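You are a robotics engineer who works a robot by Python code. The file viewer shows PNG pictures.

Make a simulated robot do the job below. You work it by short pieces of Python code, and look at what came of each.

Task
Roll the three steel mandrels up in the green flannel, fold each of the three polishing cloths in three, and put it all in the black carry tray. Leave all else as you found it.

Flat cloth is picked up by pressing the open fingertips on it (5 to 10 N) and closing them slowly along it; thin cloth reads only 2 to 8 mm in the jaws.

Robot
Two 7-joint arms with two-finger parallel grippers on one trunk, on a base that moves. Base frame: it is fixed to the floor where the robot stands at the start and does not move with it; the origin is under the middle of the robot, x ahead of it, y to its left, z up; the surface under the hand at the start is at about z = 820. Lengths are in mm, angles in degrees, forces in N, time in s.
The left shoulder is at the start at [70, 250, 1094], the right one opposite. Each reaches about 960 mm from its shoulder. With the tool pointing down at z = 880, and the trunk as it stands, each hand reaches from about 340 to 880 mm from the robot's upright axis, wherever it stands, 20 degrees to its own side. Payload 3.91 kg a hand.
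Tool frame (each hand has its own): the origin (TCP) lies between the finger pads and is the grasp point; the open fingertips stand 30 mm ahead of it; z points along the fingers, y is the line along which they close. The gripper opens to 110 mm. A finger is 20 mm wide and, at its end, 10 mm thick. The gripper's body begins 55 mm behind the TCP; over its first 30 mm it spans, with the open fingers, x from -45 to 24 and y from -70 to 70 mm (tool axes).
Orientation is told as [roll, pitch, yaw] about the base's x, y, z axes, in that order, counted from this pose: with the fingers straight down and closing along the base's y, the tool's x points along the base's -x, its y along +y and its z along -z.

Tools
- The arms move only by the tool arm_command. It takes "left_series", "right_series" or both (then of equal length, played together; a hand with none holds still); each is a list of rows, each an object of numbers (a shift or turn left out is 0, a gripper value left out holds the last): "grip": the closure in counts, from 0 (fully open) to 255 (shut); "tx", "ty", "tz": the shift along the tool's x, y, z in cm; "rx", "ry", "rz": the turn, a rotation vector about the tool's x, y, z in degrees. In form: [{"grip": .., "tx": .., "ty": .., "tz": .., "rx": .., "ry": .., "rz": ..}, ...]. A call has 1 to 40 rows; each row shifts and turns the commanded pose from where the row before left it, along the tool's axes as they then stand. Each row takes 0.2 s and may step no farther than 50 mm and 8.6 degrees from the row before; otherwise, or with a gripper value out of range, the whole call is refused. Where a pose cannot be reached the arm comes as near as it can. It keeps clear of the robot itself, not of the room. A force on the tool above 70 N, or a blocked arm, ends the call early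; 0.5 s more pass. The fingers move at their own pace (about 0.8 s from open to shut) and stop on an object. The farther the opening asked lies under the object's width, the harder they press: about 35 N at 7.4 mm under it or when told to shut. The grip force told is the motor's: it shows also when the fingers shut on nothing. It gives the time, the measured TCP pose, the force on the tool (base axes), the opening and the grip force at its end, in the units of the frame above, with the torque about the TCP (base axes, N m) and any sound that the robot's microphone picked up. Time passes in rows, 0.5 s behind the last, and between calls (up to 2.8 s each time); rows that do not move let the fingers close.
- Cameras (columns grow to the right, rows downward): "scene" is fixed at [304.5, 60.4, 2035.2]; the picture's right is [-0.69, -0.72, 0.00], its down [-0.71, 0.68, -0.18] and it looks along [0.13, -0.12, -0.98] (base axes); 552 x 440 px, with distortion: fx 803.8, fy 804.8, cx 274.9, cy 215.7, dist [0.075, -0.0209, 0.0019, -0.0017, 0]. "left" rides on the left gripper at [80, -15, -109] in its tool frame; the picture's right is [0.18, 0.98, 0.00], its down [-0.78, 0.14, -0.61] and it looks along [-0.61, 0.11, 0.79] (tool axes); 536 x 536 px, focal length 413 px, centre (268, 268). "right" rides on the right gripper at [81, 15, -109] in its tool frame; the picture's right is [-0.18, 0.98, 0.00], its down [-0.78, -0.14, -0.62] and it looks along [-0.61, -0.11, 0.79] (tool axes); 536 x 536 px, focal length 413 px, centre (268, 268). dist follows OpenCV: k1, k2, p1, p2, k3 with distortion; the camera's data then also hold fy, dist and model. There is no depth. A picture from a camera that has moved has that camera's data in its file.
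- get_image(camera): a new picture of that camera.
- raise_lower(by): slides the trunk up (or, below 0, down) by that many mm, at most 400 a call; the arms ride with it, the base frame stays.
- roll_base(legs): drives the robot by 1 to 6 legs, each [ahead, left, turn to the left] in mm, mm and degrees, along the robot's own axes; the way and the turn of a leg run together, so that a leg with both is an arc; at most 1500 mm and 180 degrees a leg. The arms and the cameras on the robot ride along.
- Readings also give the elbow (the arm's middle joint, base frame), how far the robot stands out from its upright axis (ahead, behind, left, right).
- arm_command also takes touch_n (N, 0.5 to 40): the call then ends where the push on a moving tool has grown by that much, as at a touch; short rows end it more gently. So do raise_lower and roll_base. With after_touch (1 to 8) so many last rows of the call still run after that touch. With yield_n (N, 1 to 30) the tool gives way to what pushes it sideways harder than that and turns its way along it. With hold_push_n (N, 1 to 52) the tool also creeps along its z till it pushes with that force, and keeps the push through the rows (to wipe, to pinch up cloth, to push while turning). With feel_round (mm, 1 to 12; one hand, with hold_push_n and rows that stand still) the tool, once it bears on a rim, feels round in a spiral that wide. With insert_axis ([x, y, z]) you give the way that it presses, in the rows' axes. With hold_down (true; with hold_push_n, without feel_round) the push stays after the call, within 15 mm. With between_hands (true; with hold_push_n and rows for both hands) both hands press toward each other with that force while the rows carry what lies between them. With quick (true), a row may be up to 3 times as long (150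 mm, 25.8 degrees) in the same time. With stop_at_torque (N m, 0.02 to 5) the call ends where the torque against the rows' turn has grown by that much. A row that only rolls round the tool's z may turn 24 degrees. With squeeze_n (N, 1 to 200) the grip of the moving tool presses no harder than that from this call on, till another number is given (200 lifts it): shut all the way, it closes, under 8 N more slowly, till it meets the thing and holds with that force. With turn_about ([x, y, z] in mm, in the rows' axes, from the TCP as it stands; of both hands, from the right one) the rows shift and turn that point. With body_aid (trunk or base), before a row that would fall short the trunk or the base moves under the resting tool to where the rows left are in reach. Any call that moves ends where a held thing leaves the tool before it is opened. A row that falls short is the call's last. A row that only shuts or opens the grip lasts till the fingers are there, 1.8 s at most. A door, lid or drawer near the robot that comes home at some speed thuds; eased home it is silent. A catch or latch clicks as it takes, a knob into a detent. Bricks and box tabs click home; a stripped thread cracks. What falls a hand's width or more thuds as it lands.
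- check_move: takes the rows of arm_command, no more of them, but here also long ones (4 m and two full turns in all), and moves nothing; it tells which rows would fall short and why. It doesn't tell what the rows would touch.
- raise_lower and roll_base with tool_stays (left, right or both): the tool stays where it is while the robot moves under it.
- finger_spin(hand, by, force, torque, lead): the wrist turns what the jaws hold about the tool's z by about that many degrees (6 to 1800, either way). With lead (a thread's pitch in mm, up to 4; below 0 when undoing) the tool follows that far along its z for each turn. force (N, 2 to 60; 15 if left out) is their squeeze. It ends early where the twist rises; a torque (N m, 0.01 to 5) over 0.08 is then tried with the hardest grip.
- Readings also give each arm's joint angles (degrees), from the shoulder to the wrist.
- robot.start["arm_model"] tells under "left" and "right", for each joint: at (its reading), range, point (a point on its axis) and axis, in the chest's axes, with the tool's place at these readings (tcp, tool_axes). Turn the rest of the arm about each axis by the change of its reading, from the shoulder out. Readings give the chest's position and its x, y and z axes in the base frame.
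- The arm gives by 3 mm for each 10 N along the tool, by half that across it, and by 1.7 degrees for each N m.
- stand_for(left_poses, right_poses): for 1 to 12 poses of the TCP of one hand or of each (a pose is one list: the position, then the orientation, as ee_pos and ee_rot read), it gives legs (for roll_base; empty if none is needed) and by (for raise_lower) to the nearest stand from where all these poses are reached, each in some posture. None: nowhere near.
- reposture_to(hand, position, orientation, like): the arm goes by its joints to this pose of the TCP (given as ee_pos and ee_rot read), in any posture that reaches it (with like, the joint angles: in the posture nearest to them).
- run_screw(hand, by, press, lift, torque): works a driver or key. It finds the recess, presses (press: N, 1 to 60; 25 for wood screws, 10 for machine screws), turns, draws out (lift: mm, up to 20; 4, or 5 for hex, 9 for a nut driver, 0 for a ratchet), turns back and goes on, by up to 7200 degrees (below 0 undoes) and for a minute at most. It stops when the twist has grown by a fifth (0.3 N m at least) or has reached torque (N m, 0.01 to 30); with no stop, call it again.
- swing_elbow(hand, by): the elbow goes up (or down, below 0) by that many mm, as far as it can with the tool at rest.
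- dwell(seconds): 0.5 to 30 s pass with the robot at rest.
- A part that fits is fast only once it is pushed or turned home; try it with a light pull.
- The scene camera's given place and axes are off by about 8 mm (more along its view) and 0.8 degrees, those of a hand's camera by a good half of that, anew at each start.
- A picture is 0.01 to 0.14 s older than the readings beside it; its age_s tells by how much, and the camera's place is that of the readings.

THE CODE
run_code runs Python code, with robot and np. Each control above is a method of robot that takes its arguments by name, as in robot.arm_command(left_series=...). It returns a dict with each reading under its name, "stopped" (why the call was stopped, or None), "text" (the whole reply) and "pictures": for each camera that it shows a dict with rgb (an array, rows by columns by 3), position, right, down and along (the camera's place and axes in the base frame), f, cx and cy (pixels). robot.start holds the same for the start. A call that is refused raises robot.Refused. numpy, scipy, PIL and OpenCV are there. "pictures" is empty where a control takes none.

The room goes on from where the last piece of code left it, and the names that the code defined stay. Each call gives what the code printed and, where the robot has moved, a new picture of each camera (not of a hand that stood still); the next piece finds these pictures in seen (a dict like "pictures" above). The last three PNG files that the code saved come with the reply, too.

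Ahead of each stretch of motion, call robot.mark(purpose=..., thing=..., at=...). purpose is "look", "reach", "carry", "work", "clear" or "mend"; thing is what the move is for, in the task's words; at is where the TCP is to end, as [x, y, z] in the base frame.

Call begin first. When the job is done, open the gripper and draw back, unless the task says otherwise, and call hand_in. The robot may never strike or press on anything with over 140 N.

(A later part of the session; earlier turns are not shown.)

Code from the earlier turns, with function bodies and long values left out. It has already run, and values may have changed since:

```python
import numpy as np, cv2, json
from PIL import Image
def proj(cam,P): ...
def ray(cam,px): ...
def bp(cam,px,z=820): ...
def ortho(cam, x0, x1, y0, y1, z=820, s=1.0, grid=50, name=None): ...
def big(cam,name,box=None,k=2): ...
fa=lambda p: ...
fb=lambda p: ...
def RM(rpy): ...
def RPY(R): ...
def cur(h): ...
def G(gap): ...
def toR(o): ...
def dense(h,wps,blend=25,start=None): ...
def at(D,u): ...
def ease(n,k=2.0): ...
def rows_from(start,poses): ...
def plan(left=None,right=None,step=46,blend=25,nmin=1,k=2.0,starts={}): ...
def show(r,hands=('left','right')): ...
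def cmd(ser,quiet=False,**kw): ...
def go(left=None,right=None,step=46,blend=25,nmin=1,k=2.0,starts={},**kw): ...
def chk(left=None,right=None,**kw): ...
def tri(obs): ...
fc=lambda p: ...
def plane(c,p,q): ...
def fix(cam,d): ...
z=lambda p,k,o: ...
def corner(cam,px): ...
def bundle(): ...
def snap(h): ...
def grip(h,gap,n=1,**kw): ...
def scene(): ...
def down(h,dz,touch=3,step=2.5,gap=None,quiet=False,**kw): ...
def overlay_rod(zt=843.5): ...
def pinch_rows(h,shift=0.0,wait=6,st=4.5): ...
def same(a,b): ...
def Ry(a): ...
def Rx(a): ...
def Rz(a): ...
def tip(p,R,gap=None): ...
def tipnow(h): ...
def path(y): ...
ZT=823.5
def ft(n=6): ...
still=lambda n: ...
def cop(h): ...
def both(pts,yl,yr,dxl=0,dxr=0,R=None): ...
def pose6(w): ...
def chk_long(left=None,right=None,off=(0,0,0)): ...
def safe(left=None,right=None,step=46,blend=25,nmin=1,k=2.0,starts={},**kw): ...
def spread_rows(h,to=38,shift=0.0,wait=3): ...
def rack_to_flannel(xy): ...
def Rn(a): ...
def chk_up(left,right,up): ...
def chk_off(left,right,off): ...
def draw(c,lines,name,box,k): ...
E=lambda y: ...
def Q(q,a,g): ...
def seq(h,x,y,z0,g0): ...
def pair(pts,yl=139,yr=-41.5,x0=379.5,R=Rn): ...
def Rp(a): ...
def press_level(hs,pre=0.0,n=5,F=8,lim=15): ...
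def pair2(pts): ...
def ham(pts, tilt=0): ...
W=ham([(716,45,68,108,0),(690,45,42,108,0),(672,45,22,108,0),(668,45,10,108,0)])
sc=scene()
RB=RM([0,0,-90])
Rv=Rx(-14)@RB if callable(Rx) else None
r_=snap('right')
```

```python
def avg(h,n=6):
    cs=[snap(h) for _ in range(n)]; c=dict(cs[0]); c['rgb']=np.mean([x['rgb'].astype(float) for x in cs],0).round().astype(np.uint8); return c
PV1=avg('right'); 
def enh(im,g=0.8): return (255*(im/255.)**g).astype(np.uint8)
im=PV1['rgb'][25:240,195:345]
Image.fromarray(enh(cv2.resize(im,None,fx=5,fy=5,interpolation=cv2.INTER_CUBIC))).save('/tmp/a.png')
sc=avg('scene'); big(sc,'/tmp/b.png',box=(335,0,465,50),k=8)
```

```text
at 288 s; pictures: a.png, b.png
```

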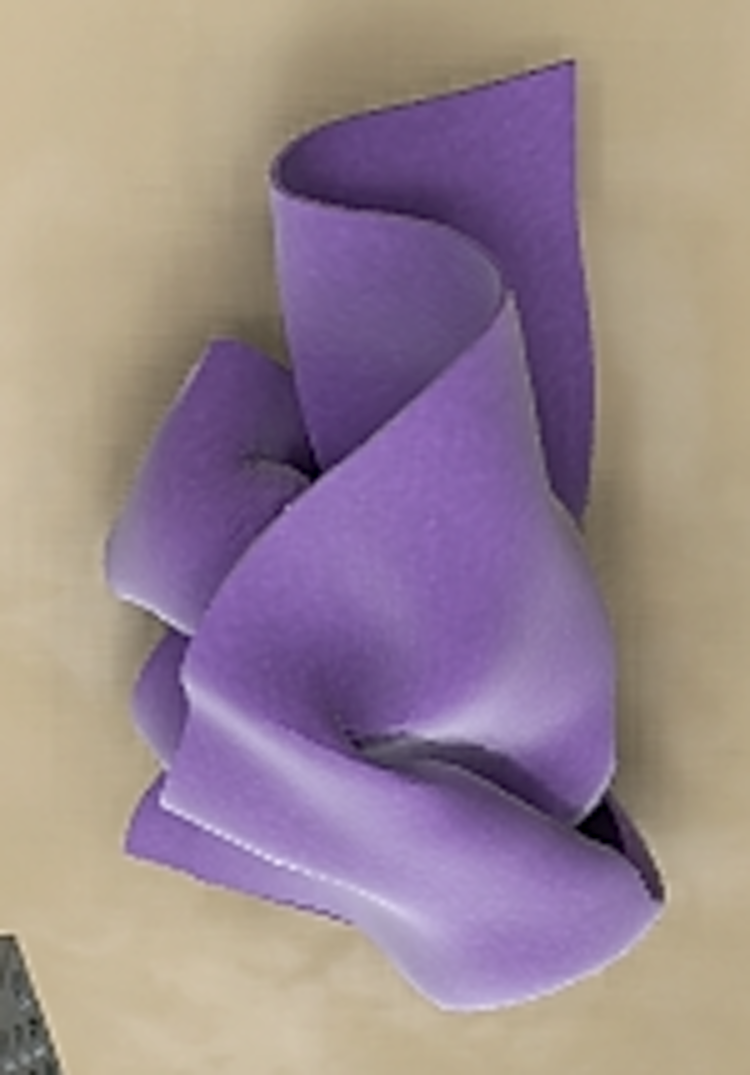

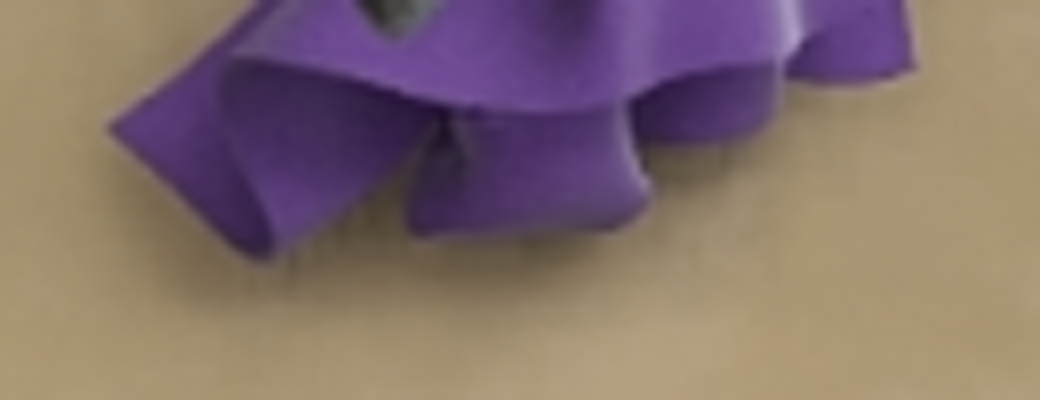

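```python
zr=lambda u,v:(195+(u+.5)/5-.5,25+(v+.5)/5-.5)
zs=lambda u,v:(335+(u+.5)/8-.5,(v+.5)/8-.5)
for n,a,b in [('A',(576,60),(108,128)),('bend1',(272,178),(268,258)),('bend2',(508,293),(235,58)),('lobe',(215,340),(415,236)),('lobe2',(108,575),(645,205)),('B',(125,852),(917,70)),('C?',(162,803),(800,45)),('ridge end',(185,682),(625,100))]:
    print(n,tri([(PV1,zr(*a)),(sc,zs(*b))]))
print(PV1['position'])
```

```text
A (array([ 618.93, -384.44,  851.76]), [array([-0.2, -0.6]), array([ 0.1, -0.2])])
bend1 (array([ 577.38, -388.18,  856.24]), [array([-0.7, -1.9]), array([ 0.4, -0.7])])
bend2 (array([ 606.19, -402.66,  874.31]), [array([0.7, 1. ]), array([-0.2,  0.5])])
lobe (array([ 563.41, -415.73,  844.61]), [array([-0., -0.]), array([ 0., -0.])])
lobe2 (array([ 537.15, -453.01,  842.76]), [array([0.9, 1.2]), array([-0.3,  0.7])])
B (array([ 522.16, -515.34,  836.26]), [array([0.7, 0.7]), array([-0.1,  0.6])])
C? (array([ 536.99, -491.87,  855.09]), [array([2., 2.]), array([-0.3,  1.6])])
ridge end (array([ 549.65, -452.94,  873.17]), [array([0.2, 0.2]), array([-0. ,  0.1])])
[ 600.23 -264.23 1134.23]
at 288 s; pictures: none, as the robot has not moved
```

```python
def RA(az,t): return Rz(az)@Ry(-t)@RB      # fingers point toward azimuth az, tilted t from straight down; jaws close in that upright plane
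print(RA(0,45).round(2))
A=np.array([615,-392,840.]); C=np.array([542,-490,848.])
for az in (-45,-60,-75,-90):
  for t in (40,50):
    R=RA(az,t); print('L',az,t,chk_off([tip(A-120*R[:,2],R),tip(A,R)],None,np.zeros(3)))
for az in (0,20,-20):
  for t in (40,50):
    R=RA(az,t); print('R',az,t,chk_off(None,[tip(C-100*R[:,2],R),tip(C,R)],np.zeros(3)))
for j in robot.start['arm_model']['right']['joints'] if isinstance(robot.start['arm_model']['right'],dict) and 'joints' in robot.start['arm_model']['right'] else []: print(j['range'])
```

```text
[[-0.    0.71  0.71]
 [ 1.    0.    0.  ]
 [-0.    0.71 -0.71]]
L -45 40 left hand would fall short: row 2 (row 2: joint 2 at its end (1 is at the shoulder); short by 5.0 mm and 0.0 degrees
L -45 50 every row is in reach
L -60 40 every row is in reach
L -60 50 every row is in reach
L -75 40 every row is in reach
L -75 50 every row is in reach
L -90 40 every row is in reach
L -90 50 every row is in reach
R 0 40 every row is in reach
R 0 50 every row is in reach
R 20 40 every row is in reach
R 20 50 every row is in reach
R -20 40 every row is in reach
R -20 50 every row is in reach
at 288 s; pictures: scene
```

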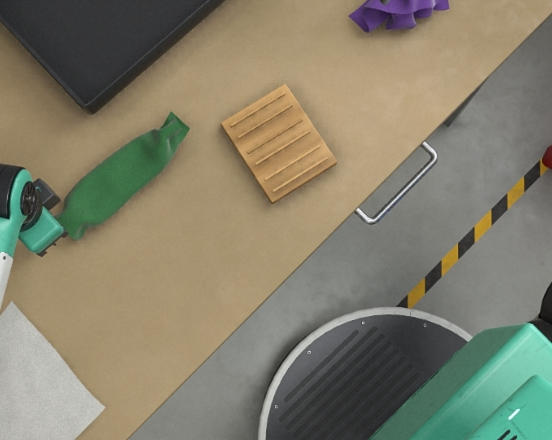

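```python
robot.mark(purpose="reach", thing="two corners of the purple polishing cloth", at=[610,-305,928])
RL=RA(-85,48); RR=RA(0,45)
pl=A-95*RL[:,2]; pr=C-85*RR[:,2]
r=safe(left=[tip([640,30,960],RA(-25,15),30),tip([615,-200,960],RA(-70,40),28),tip(pl,RL,26)],right=[tip([500,-450,970],RA(0,25),40),tip(pr,RR,26)],step=46)
L2=avg('left'); R2=avg('right')
big(L2,'/tmp/a.png',k=2); big(R2,'/tmp/b.png',k=2)
```

```text
t 292.4 stopped None
  left [607.6, -298.4, 922.6] [47.9, 0.2, -174.8] F [-0.7, -0.6, 0.3] T [0.14, -0.06, 0.08] gap 27.5 0.0 J [84.9, -5.0, -88.8, 68.9, 96.3, -42.7, -106.2]
  right [460.9, -490.7, 929.7] [45.1, 0.0, -89.9] F [-0.8, -1.6, -1.5] T [0.16, -0.19, 0.14] gap 27.1 0.1 J [125.7, 109.1, -123.0, 132.8, -119.2, 58.0, -59.0]
   left joints allow a turn about the tool's z of: [60.0, -310.0] | right joints allow a turn about the tool's z of: [250.0, -120.0] | stops so far: 1, the hardest at 115 N
at 292 s; pictures: scene, right, left, a.png, b.png
```

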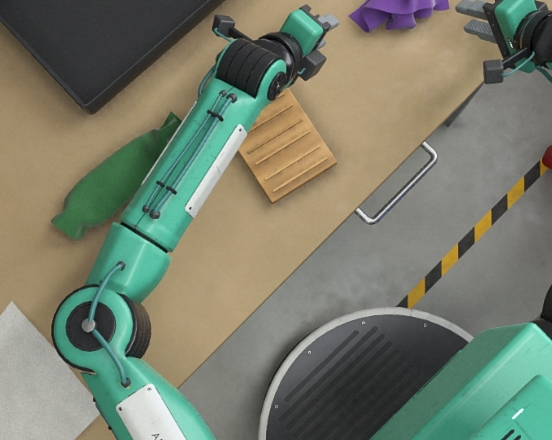

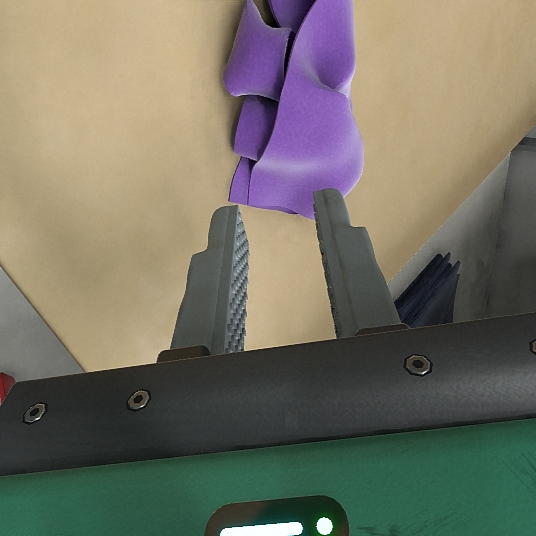

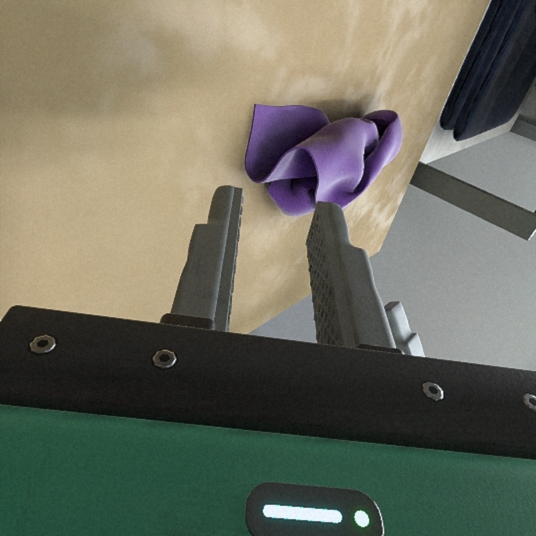

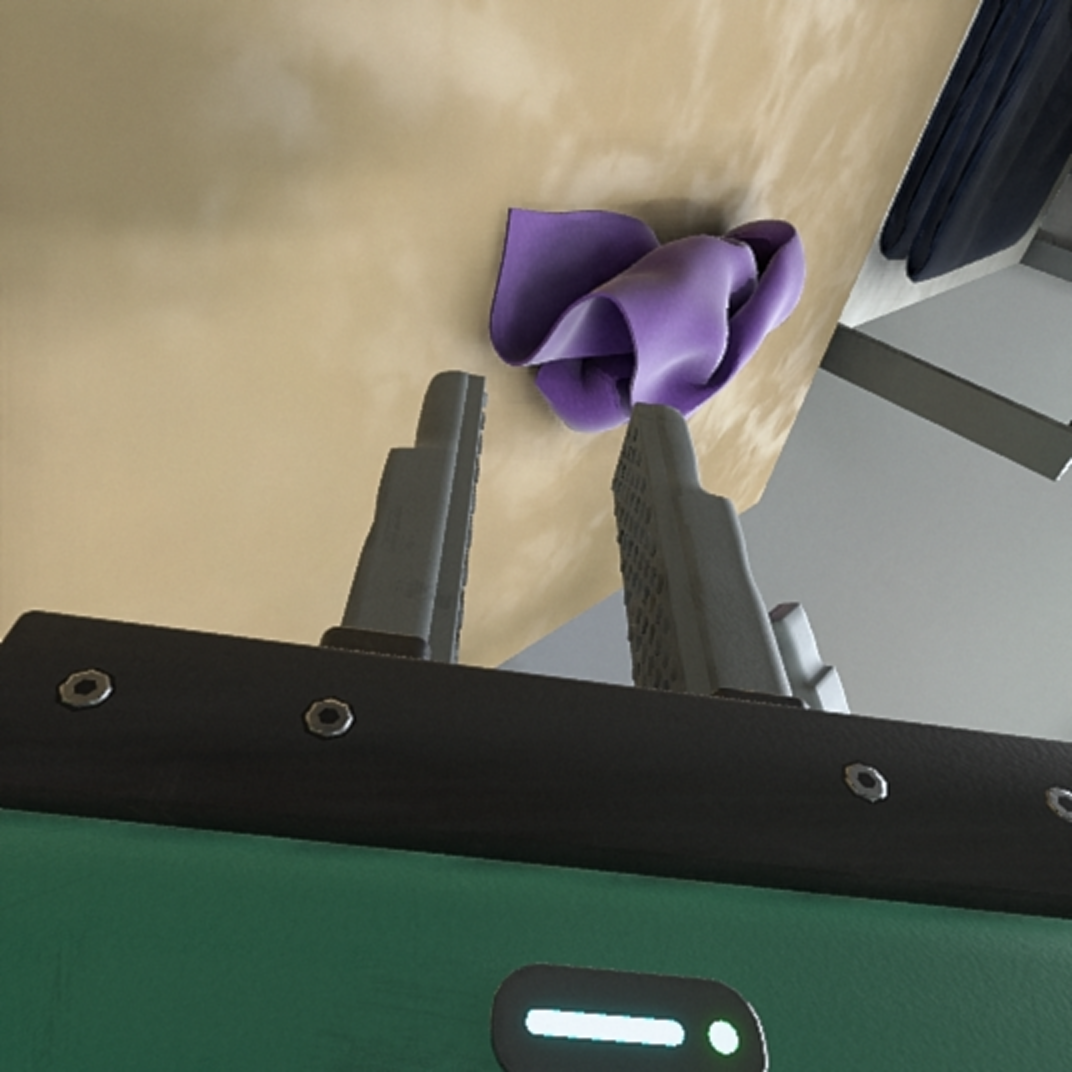

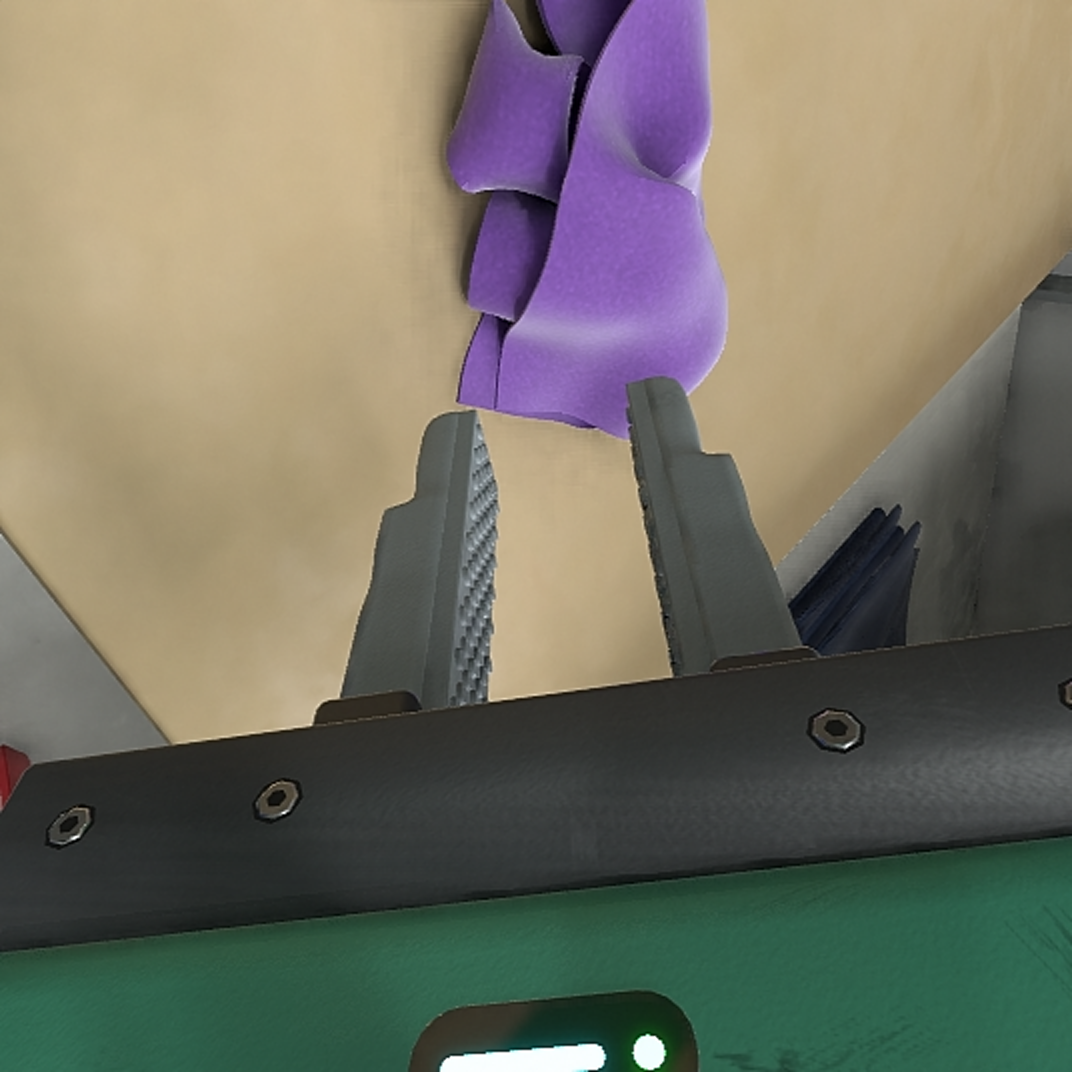

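```python
h2=lambda u,v:((u+.5)/2-.5,(v+.5)/2-.5)
print('A',tri([(PV1,zr(576,60)),(L2,h2(510,208))]))
print('B',tri([(PV1,zr(125,852)),(R2,h2(457,402))]))
print('C',tri([(PV1,zr(162,803)),(R2,h2(495,410))]))
print('ridge end',tri([(PV1,zr(185,682)),(R2,h2(505,335))]),tri([(PV1,zr(185,682)),(R2,h2(545,255))]))
print('lobe2',tri([(PV1,zr(112,590)),(R2,h2(462,188))]))
print('bend2',tri([(PV1,zr(508,293)),(L2,h2(603,296))]))
print('bend1',tri([(PV1,zr(272,178)),(L2,h2(508,362))]))
def curve(camA,pxA,camB,pxB):
    # for each pixel in A: the point of its ray that lands on the polyline in B
    pxB=np.array(pxB,float); t=np.linspace(0,len(pxB)-1,400); PB=np.stack([np.interp(t,np.arange(len(pxB)),pxB[:,k]) for k in (0,1)],1)
    for p in pxA:
        zs_=np.arange(815,900,.5); P=np.array([bp(camA,[p],z)[0] for z in zs_]); uv=proj(camB,P)
        d=np.linalg.norm(uv[:,None]-PB[None],axis=2).min(1); i=d.argmin(); print('  ',P[i].round(1),round(d[i],1))
print('A-C edge from A'); curve(PV1,[zr(*p) for p in [(520,76),(450,96),(380,112),(320,128),(285,152)]],L2,[h2(*p) for p in [(510,208),(505,250),(497,290),(490,325),(495,352),(515,365),(540,355)]])
print('A-D edge'); curve(L2,[h2(*p) for p in [(550,211),(600,209),(630,218),(655,235)]],PV1,[zr(*p) for p in [(576,60),(575,180),(585,280),(595,350),(592,450),(583,530)]])
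print('C-A edge'); curve(R2,[h2(*p) for p in [(499,370),(508,333),(530,290),(548,245),(560,185),(578,110),(600,55)]],PV1,[zr(*p) for p in [(162,803),(175,760),(190,720),(183,680),(192,640),(230,575),(290,505),(360,445),(440,375),(505,305)]])
print('C-B edge'); curve(R2,[h2(*p) for p in [(530,415),(570,420),(600,428),(625,436)]],PV1,[zr(*p) for p in [(162,803),(220,832),(290,865),(350,900),(400,960),(450,1008)]])
im=R2['rgb'][130:240,215:335]; Image.fromarray(enh(cv2.resize(im,None,fx=8,fy=8,interpolation=cv2.INTER_CUBIC))).save('/tmp/a.png')
im=L2['rgb'][90:230,230:415]; Image.fromarray(enh(cv2.resize(im,None,fx=6,fy=6,interpolation=cv2.INTER_CUBIC),.7)).save('/tmp/b.png')
```

```text
A (array([ 621.3 , -401.87,  811.25]), [array([-0.6, -0.3]), array([ 0.6, -0.7])])
B (array([ 518.43, -524.22,  823.64]), [array([-0.2, -0.6]), array([0.7, 0.7])])
C (array([ 528.16, -525.46,  822.17]), [array([2.4, 7.4]), array([-7.8, -9.2])])
ridge end (array([ 539.47, -503.53,  819.45]), [array([ 3.5, 10.2]), array([-10.4, -12.7])]) (array([ 543.96, -481.51,  841.98]), [array([2.3, 5.7]), array([-6.2, -7.4])])
lobe2 (array([ 533.73, -464.51,  828.89]), [array([0.4, 0.8]), array([-1. , -1.1])])
bend2 (array([ 605.32, -417.44,  843.37]), [array([-1.8, -0.8]), array([ 1.6, -1.7])])
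bend1 (array([ 574.39, -404.49,  822.12]), [array([-0.7, -0.3]), array([ 0.6, -0.6])])
A-C edge from A
   [ 613.1 -401.1  815. ] 2.9
   [ 602.6 -401.8  815. ] 2.8
   [ 592.  -401.9  815. ] 2.7
   [ 584.2 -392.   839. ] 0.2
   [ 578.2 -397.7  831. ] 0.2
A-D edge
   [ 621.1 -416.5  815. ] 1.8
   [ 621.4 -443.4  815. ] 2.0
   [ 618.  -463.4  815. ] 0.4
   [ 614.9 -468.6  824. ] 0.1
C-A edge
   [ 530.5 -517.   831.5] 7.3
   [ 532.1 -504.6  837.5] 1.0
   [ 536.1 -492.   846. ] 0.2
   [ 541.4 -481.   850.5] 0.1
   [ 545.4 -466.6  854.5] 0.3
   [ 554.6 -451.4  855.5] 0.1
   [ 565.  -441.7  855.5] 0.1
C-B edge
   [ 552.  -548.7  815. ] 0.4
   [ 561.4 -553.3  824.5] 0.2
   [ 567.  -557.2  833. ] 0.1
   [ 572.7 -561.9  839. ] 0.2
at 292 s; pictures: a.png, b.png
```

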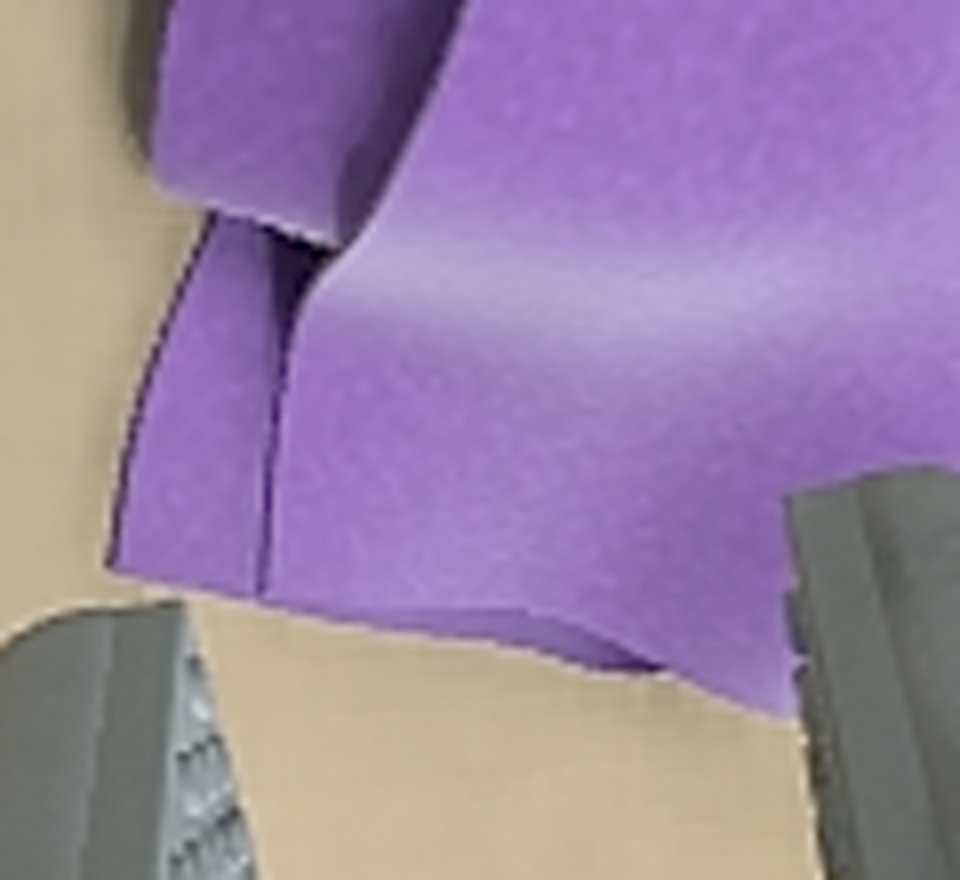

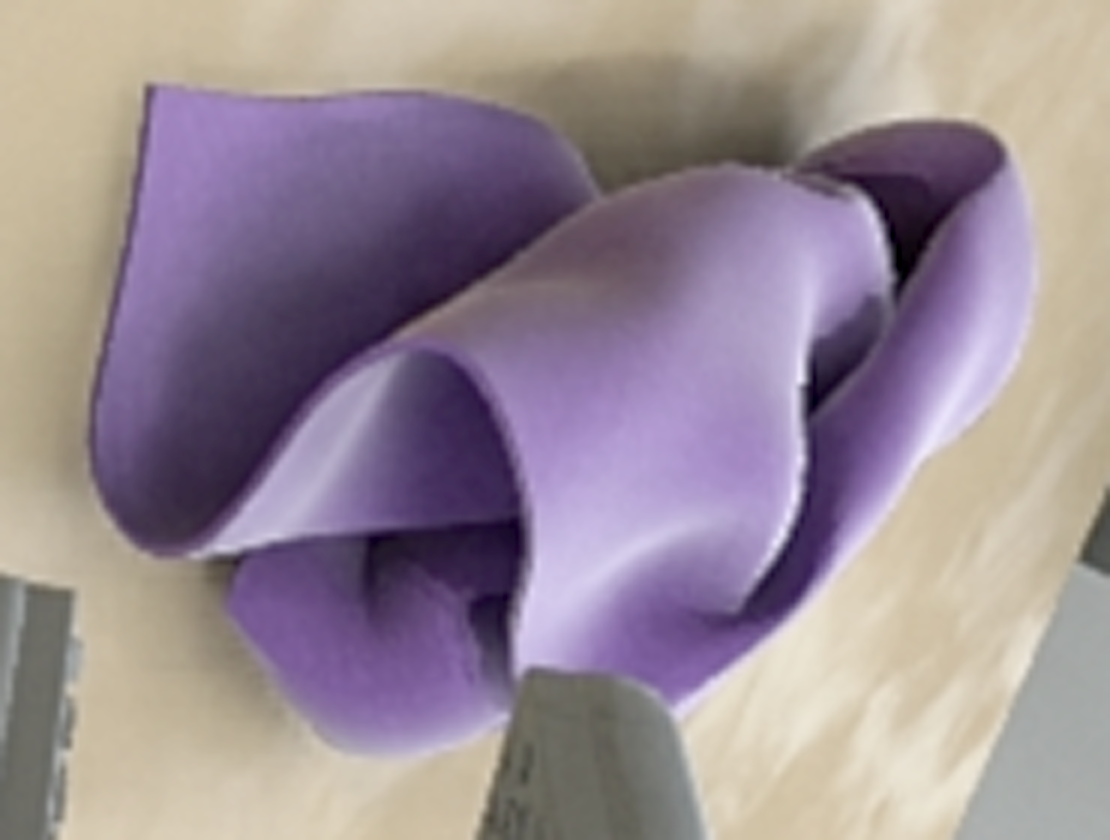

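```python
print('A on table',bp(PV1,[zr(576,60)],823),bp(L2,[h2(510,208)],823),bp(sc,[zs(108,128)],823))
print('A-D',bp(PV1,[zr(575,180),zr(585,280),zr(595,350)],823))
print('S side',[bp(PV1,[zr(512,300),zr(525,370),zr(540,450),zr(552,495)],z).round(0).tolist() for z in (852,)])
robot.mark(purpose="reach", thing="free corner of the purple polishing cloth", at=[619,-411,905])
R0=RM([-0.4,0,0])
r=safe(left=[tip([595,-215,945],RA(-85,52),40)],right=[tip([540,-460,925],Rz(45)@RA(0,20),36),tip([619,-411,ZT+70],R0,42),tip([619,-411,ZT+50],R0,42)],step=40)
L3=avg('left'); R3=avg('right')
big(L3,'/tmp/a.png',k=2); big(R3,'/tmp/b.png',k=2)
```

```text
A on table [[ 620.95 -397.14  823.  ]] [[ 624.91 -387.58  823.  ]] [[ 626.4  -394.77  823.  ]]
A-D [[ 619.04 -413.94  823.  ]
 [ 618.97 -429.49  823.  ]
 [ 619.38 -441.22  823.  ]]
S side [[[607.0, -415.0, 852.0], [607.0, -426.0, 852.0], [608.0, -439.0, 852.0], [609.0, -447.0, 852.0]]]
t 296.3 stopped None
  left [593.6, -191.2, 963.2] [52.4, -0.1, -175.1] F [-0.3, -0.6, 0.0] T [0.1, -0.02, 0.03] gap 39.5 0.1 J [86.2, 12.3, -86.4, 88.6, 96.7, -40.9, -103.5]
  right [619.2, -410.8, 903.9] [-0.7, -0.4, 0.1] F [-0.1, 0.4, 0.1] T [-0.05, 0.0, 0.01] gap 40.6 0.0 J [114.0, 56.4, -123.3, 92.5, -78.2, 76.7, -149.2]
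   left joints allow a turn about the tool's z of: [60.0, -310.0] | right joints allow a turn about the tool's z of: [320.0, -20.0] | stops so far: 1, the hardest at 115 N
at 296 s; pictures: scene, right, left, a.png, b.png
```

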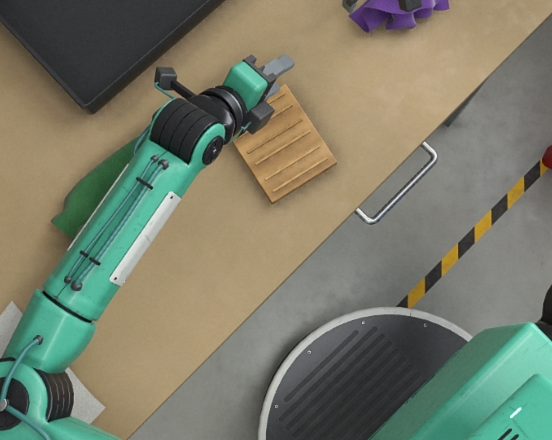

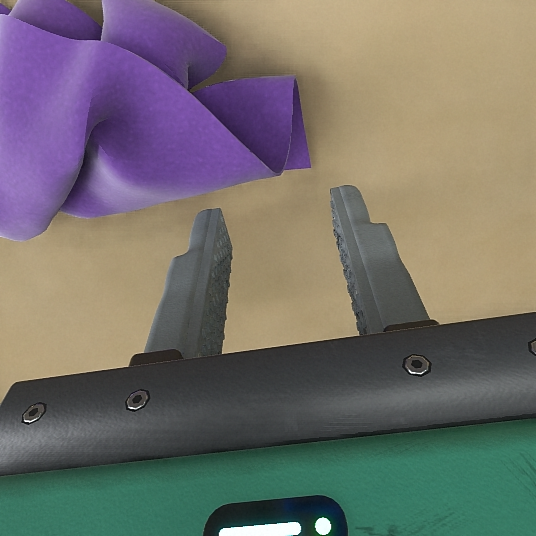

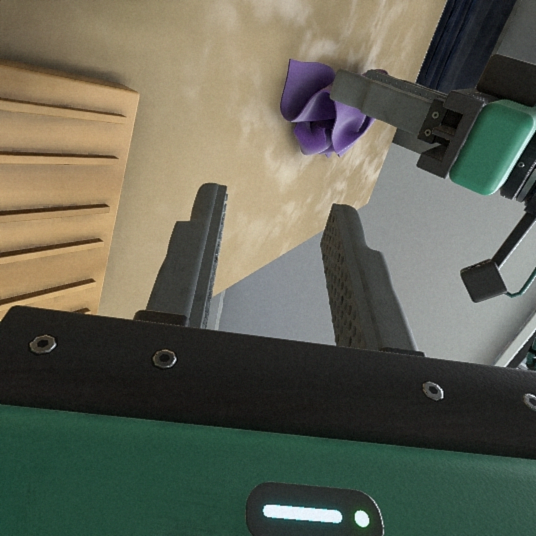

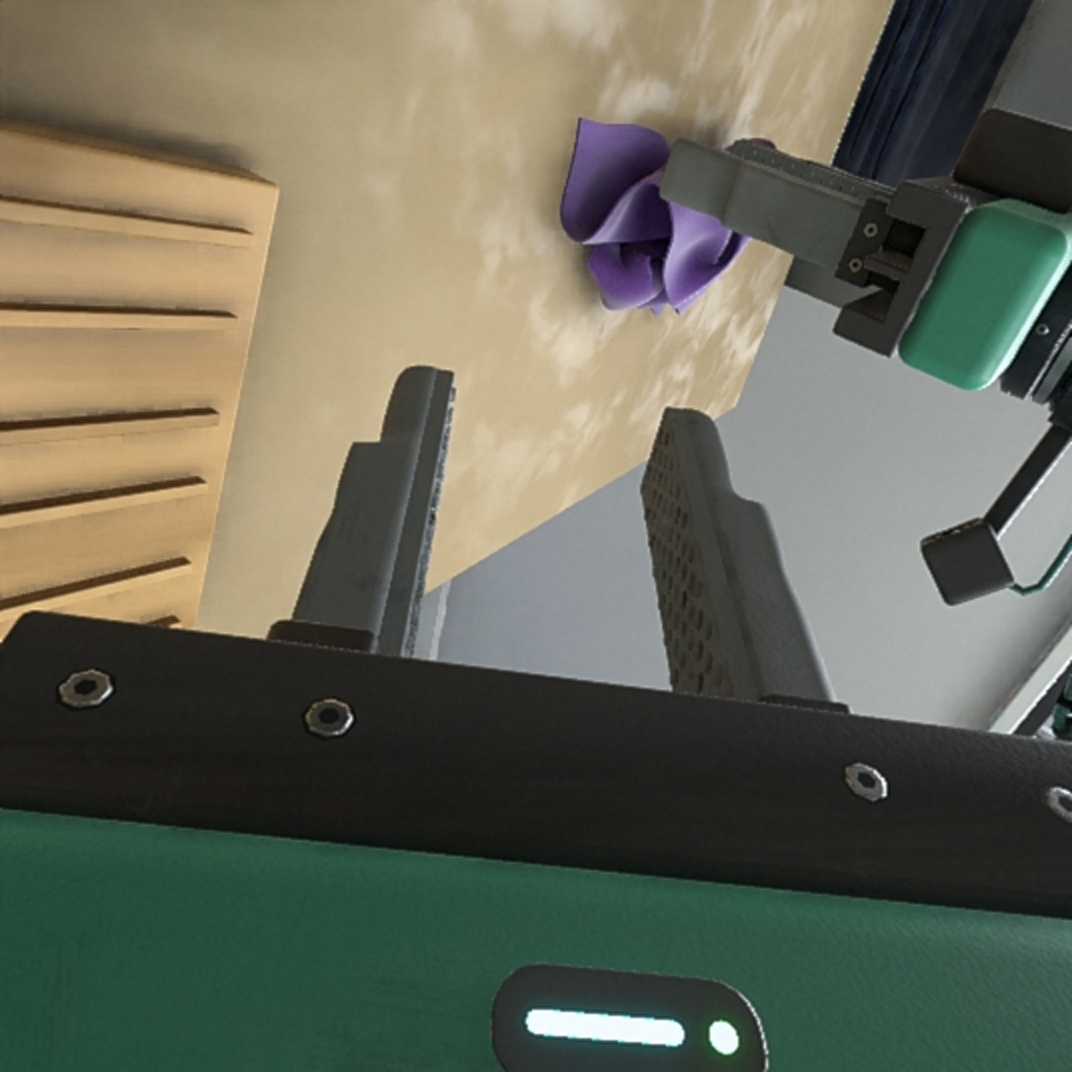

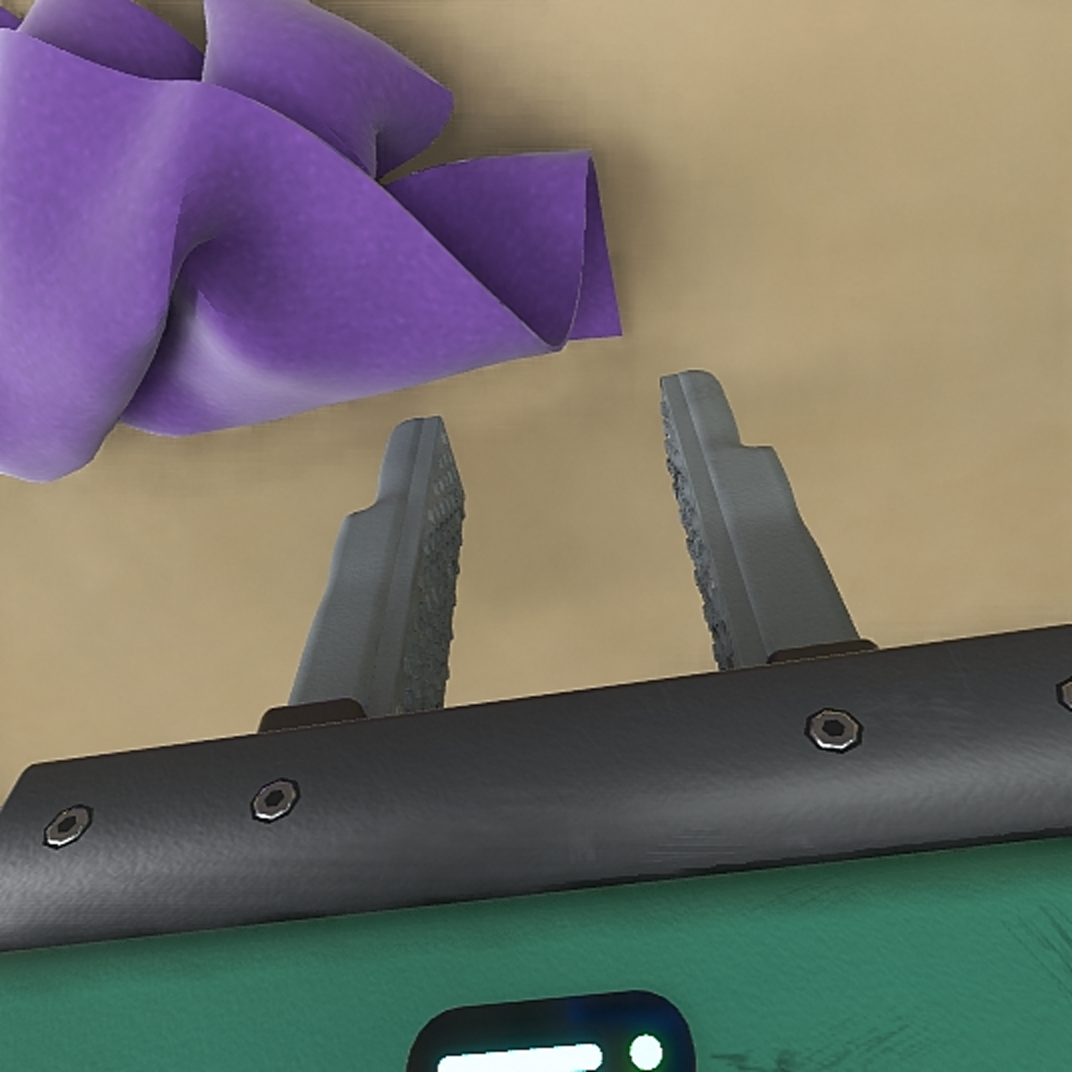

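```python
print('A',tri([(PV1,zr(576,60)),(R3,h2(622,334))]), bp(R3,[h2(622,334)],823))
print('bend2',tri([(PV1,zr(508,293)),(R3,h2(560,348))]))
print('bend1',tri([(PV1,zr(272,178)),(R3,h2(590,153))]))
curve(PV1,[zr(512,300),zr(525,370),zr(540,450),zr(552,495)],R3,[h2(*p) for p in [(560,350),(450,378),(300,412),(190,435)]])
```

```text
A (array([ 620.73, -395.16,  827.88]), [array([0.2, 0.1]), array([ 0.1, -0.3])]) [[ 623.12 -395.15  823.  ]]
bend2 (array([ 605.95, -408.32,  861.78]), [array([-0.3, -0.3]), array([-0.3,  0.6])])
bend1 (array([ 576.56, -396.91,  840.22]), [array([0.4, 0.2]), array([ 0.4, -0.9])])
   [ 606.5 -409.8  861.5] 0.3
   [ 607.  -419.9  862. ] 0.2
   [ 607.6 -432.   863. ] 0.2
   [ 608.5 -439.9  862.5] 0.4
at 296 s; pictures: none, as the robot has not moved
```

```python
robot.mark(purpose="reach", thing="free corner of the purple polishing cloth", at=[615,-421,854])
r=safe(right=[tip([622,-421,ZT+42],R0,42),tip([621,-421,ZT+14],R0,42),tip([615,-421,ZT+5],R0,42)],step=14,blend=8)
robot.mark(purpose="work", thing="pinch the corner of the purple polishing cloth", at=[615,-402,854])
r=press_level(['right'],pre=3.0,n=5,F=8)
show(r,['right'])
```

```text
t 297.8 stopped None
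  right [615.0, -419.7, 858.7] [0.1, -0.2, 0.2] F [0.3, -0.1, -0.1] T [0.0, 0.03, 0.01] gap 40.6 0.0 J [107.5, 58.1, -120.7, 92.1, -81.3, 73.7, -149.9]
   right joints allow a turn about the tool's z of: [320.0, -20.0] | stops so far: 1, the hardest at 115 N
cop {'right': np.float64(-24.477822593615446)} [6.9] [855.9]
cop {'right': np.float64(-22.30825464413078)} [8.3] [855.7]
cop {'right': np.float64(-24.984510794780316)}
t 301.1 stopped None
  right [615.5, -420.0, 855.8] [-0.6, 0.1, 0.0] F [-0.8, 0.8, 7.2] T [-0.16, 0.13, -0.03] gap 40.4 0.1 J [107.1, 57.7, -120.7, 91.7, -81.7, 74.0, -149.5]
   right joints allow a turn about the tool's z of: [320.0, -20.0] | stops so far: 1, the hardest at 115 N
at 301 s; pictures: scene, right
```

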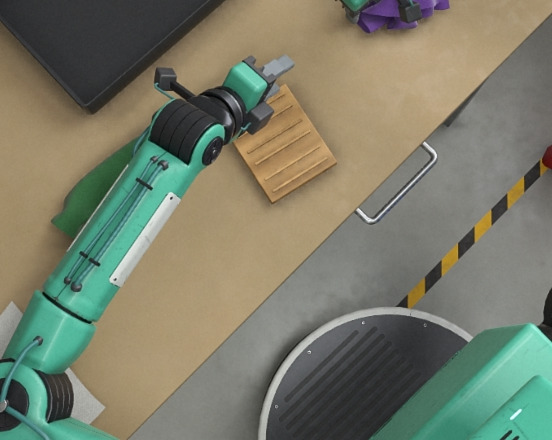

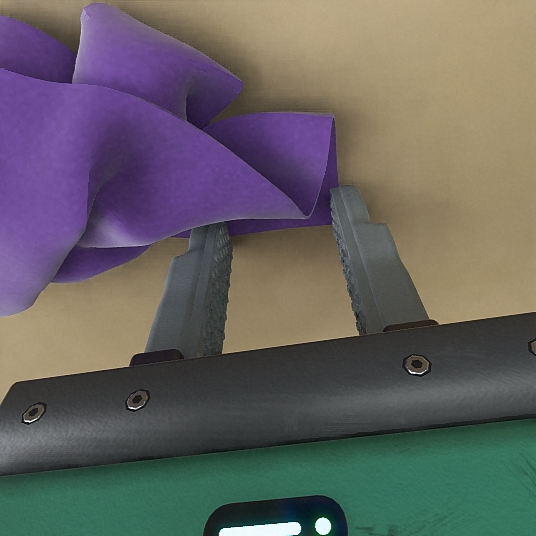

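```python
r=cmd({'right_series':[dict(rx=0.4),dict(rx=0.4),dict(tz=0.0),dict(tz=0.0)]},hold_push_n=8,quiet=True); print(cop('right'),r['right_ee_rot'],r['right_ee_pos'])
rows=pinch_rows('right',shift=1,wait=0,st=3.5)
for q in rows[:4]: q['tx']=-0.1
r=cmd({'right_series':rows},hold_push_n=8)
l=snap('left'); big(l,'/tmp/a.png',box=(240,20,440,190),k=5)
```

```text
-15.250493989027634 [-1.1, -0.1, -0.1] [615.4, -419.8, 855.6]
t 304.8 stopped None
  right [619.5, -403.8, 855.7] [-1.6, -0.1, 0.0] F [0.3, -3.6, 7.3] T [-0.17, 0.1, 0.03] gap 2.6 35.3 J [106.7, 55.8, -120.3, 92.3, -82.6, 74.1, -147.0]
   right joints allow a turn about the tool's z of: [320.0, -20.0] | stops so far: 1, the hardest at 115 N
at 305 s; pictures: scene, right, a.png
```

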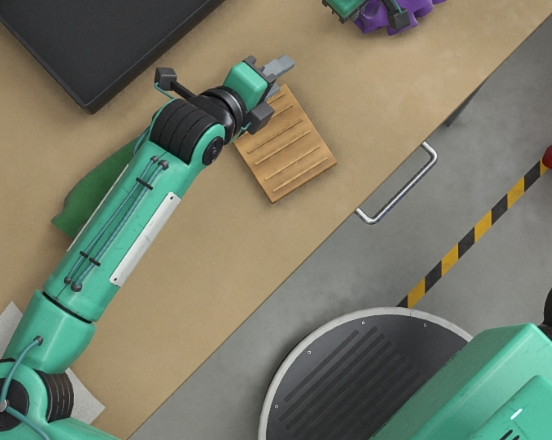

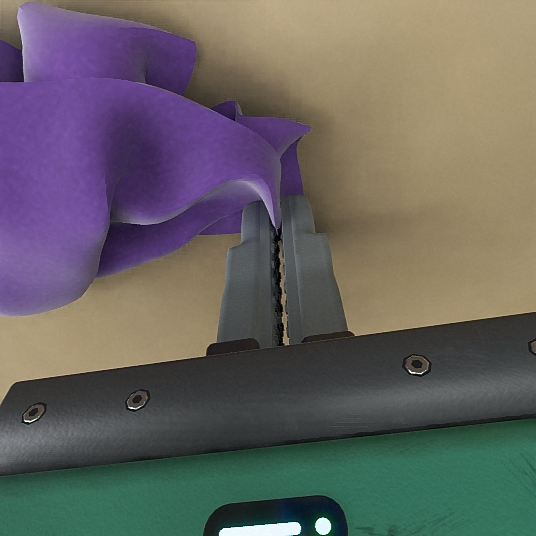

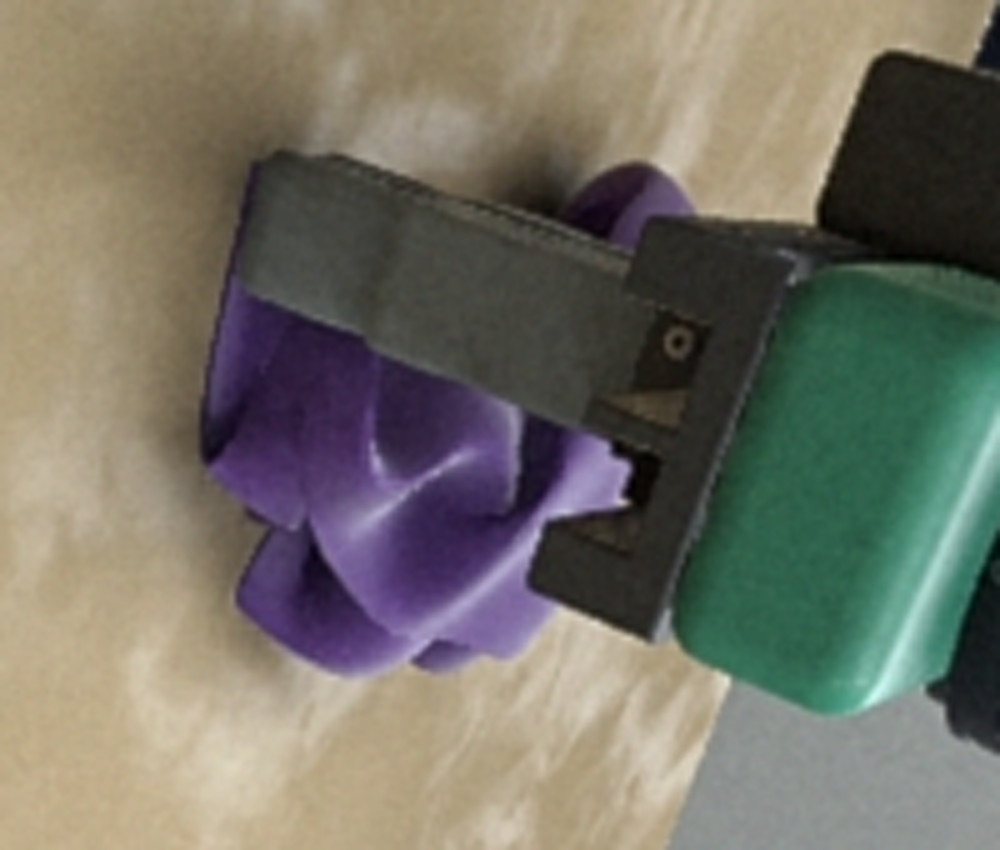

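```python
robot.mark(purpose="mend", thing="free the caught fold of the purple polishing cloth from the corner pinch", at=[628,-404,855])
r=cmd({'right_series':[dict(grip=G(15)),dict(tx=-0.3),dict(tx=-0.3),dict(tx=-0.2),dict(tz=0.0)]},hold_push_n=8)
rr=snap('right'); big(rr,'/tmp/a.png',box=(150,60,400,300),k=4)
```

```text
t 306.3 stopped None
  right [626.2, -402.0, 855.4] [-1.3, 0.1, -0.1] F [-2.4, -0.7, 7.5] T [-0.05, 0.22, -0.02] gap 14.6 0.1 J [106.1, 54.8, -119.8, 90.6, -81.8, 74.2, -147.7]
   right joints allow a turn about the tool's z of: [320.0, -20.0] | stops so far: 1, the hardest at 115 N
at 306 s; pictures: scene, right, a.png
```

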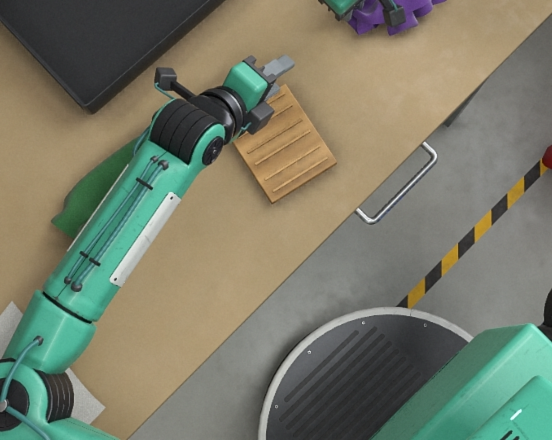

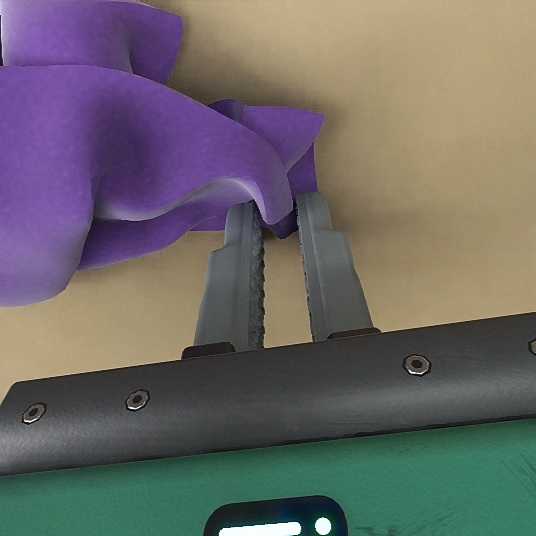

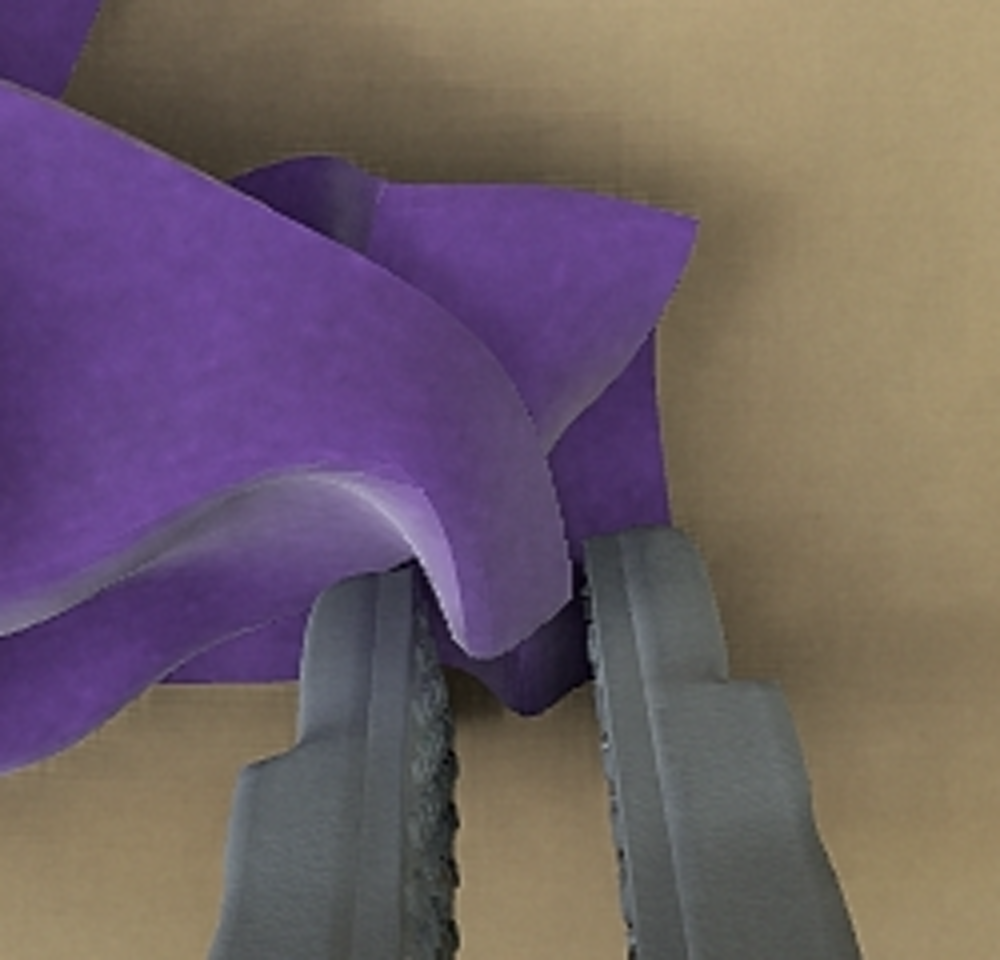

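```python
r=cmd({'right_series':[dict(ry=4,tz=-0.1),dict(ry=5),dict(ry=5),dict(tz=0.0),dict(grip=255),dict(tz=0.0)]},turn_about=[-10,0,30])
rr=snap('right'); big(rr,'/tmp/a.png',box=(150,60,400,300),k=4)
```

```text
t 308.0 stopped None
  right [634.8, -401.2, 856.6] [-1.0, 13.8, -0.3] F [0.0, 1.9, 3.9] T [0.02, 0.03, 0.02] gap 1.9 35.3 J [103.2, 48.1, -118.9, 78.5, -72.1, 86.1, -154.5]
   right joints allow a turn about the tool's z of: [330.0, -10.0] | stops so far: 1, the hardest at 115 N
at 308 s; pictures: scene, right, a.png
```

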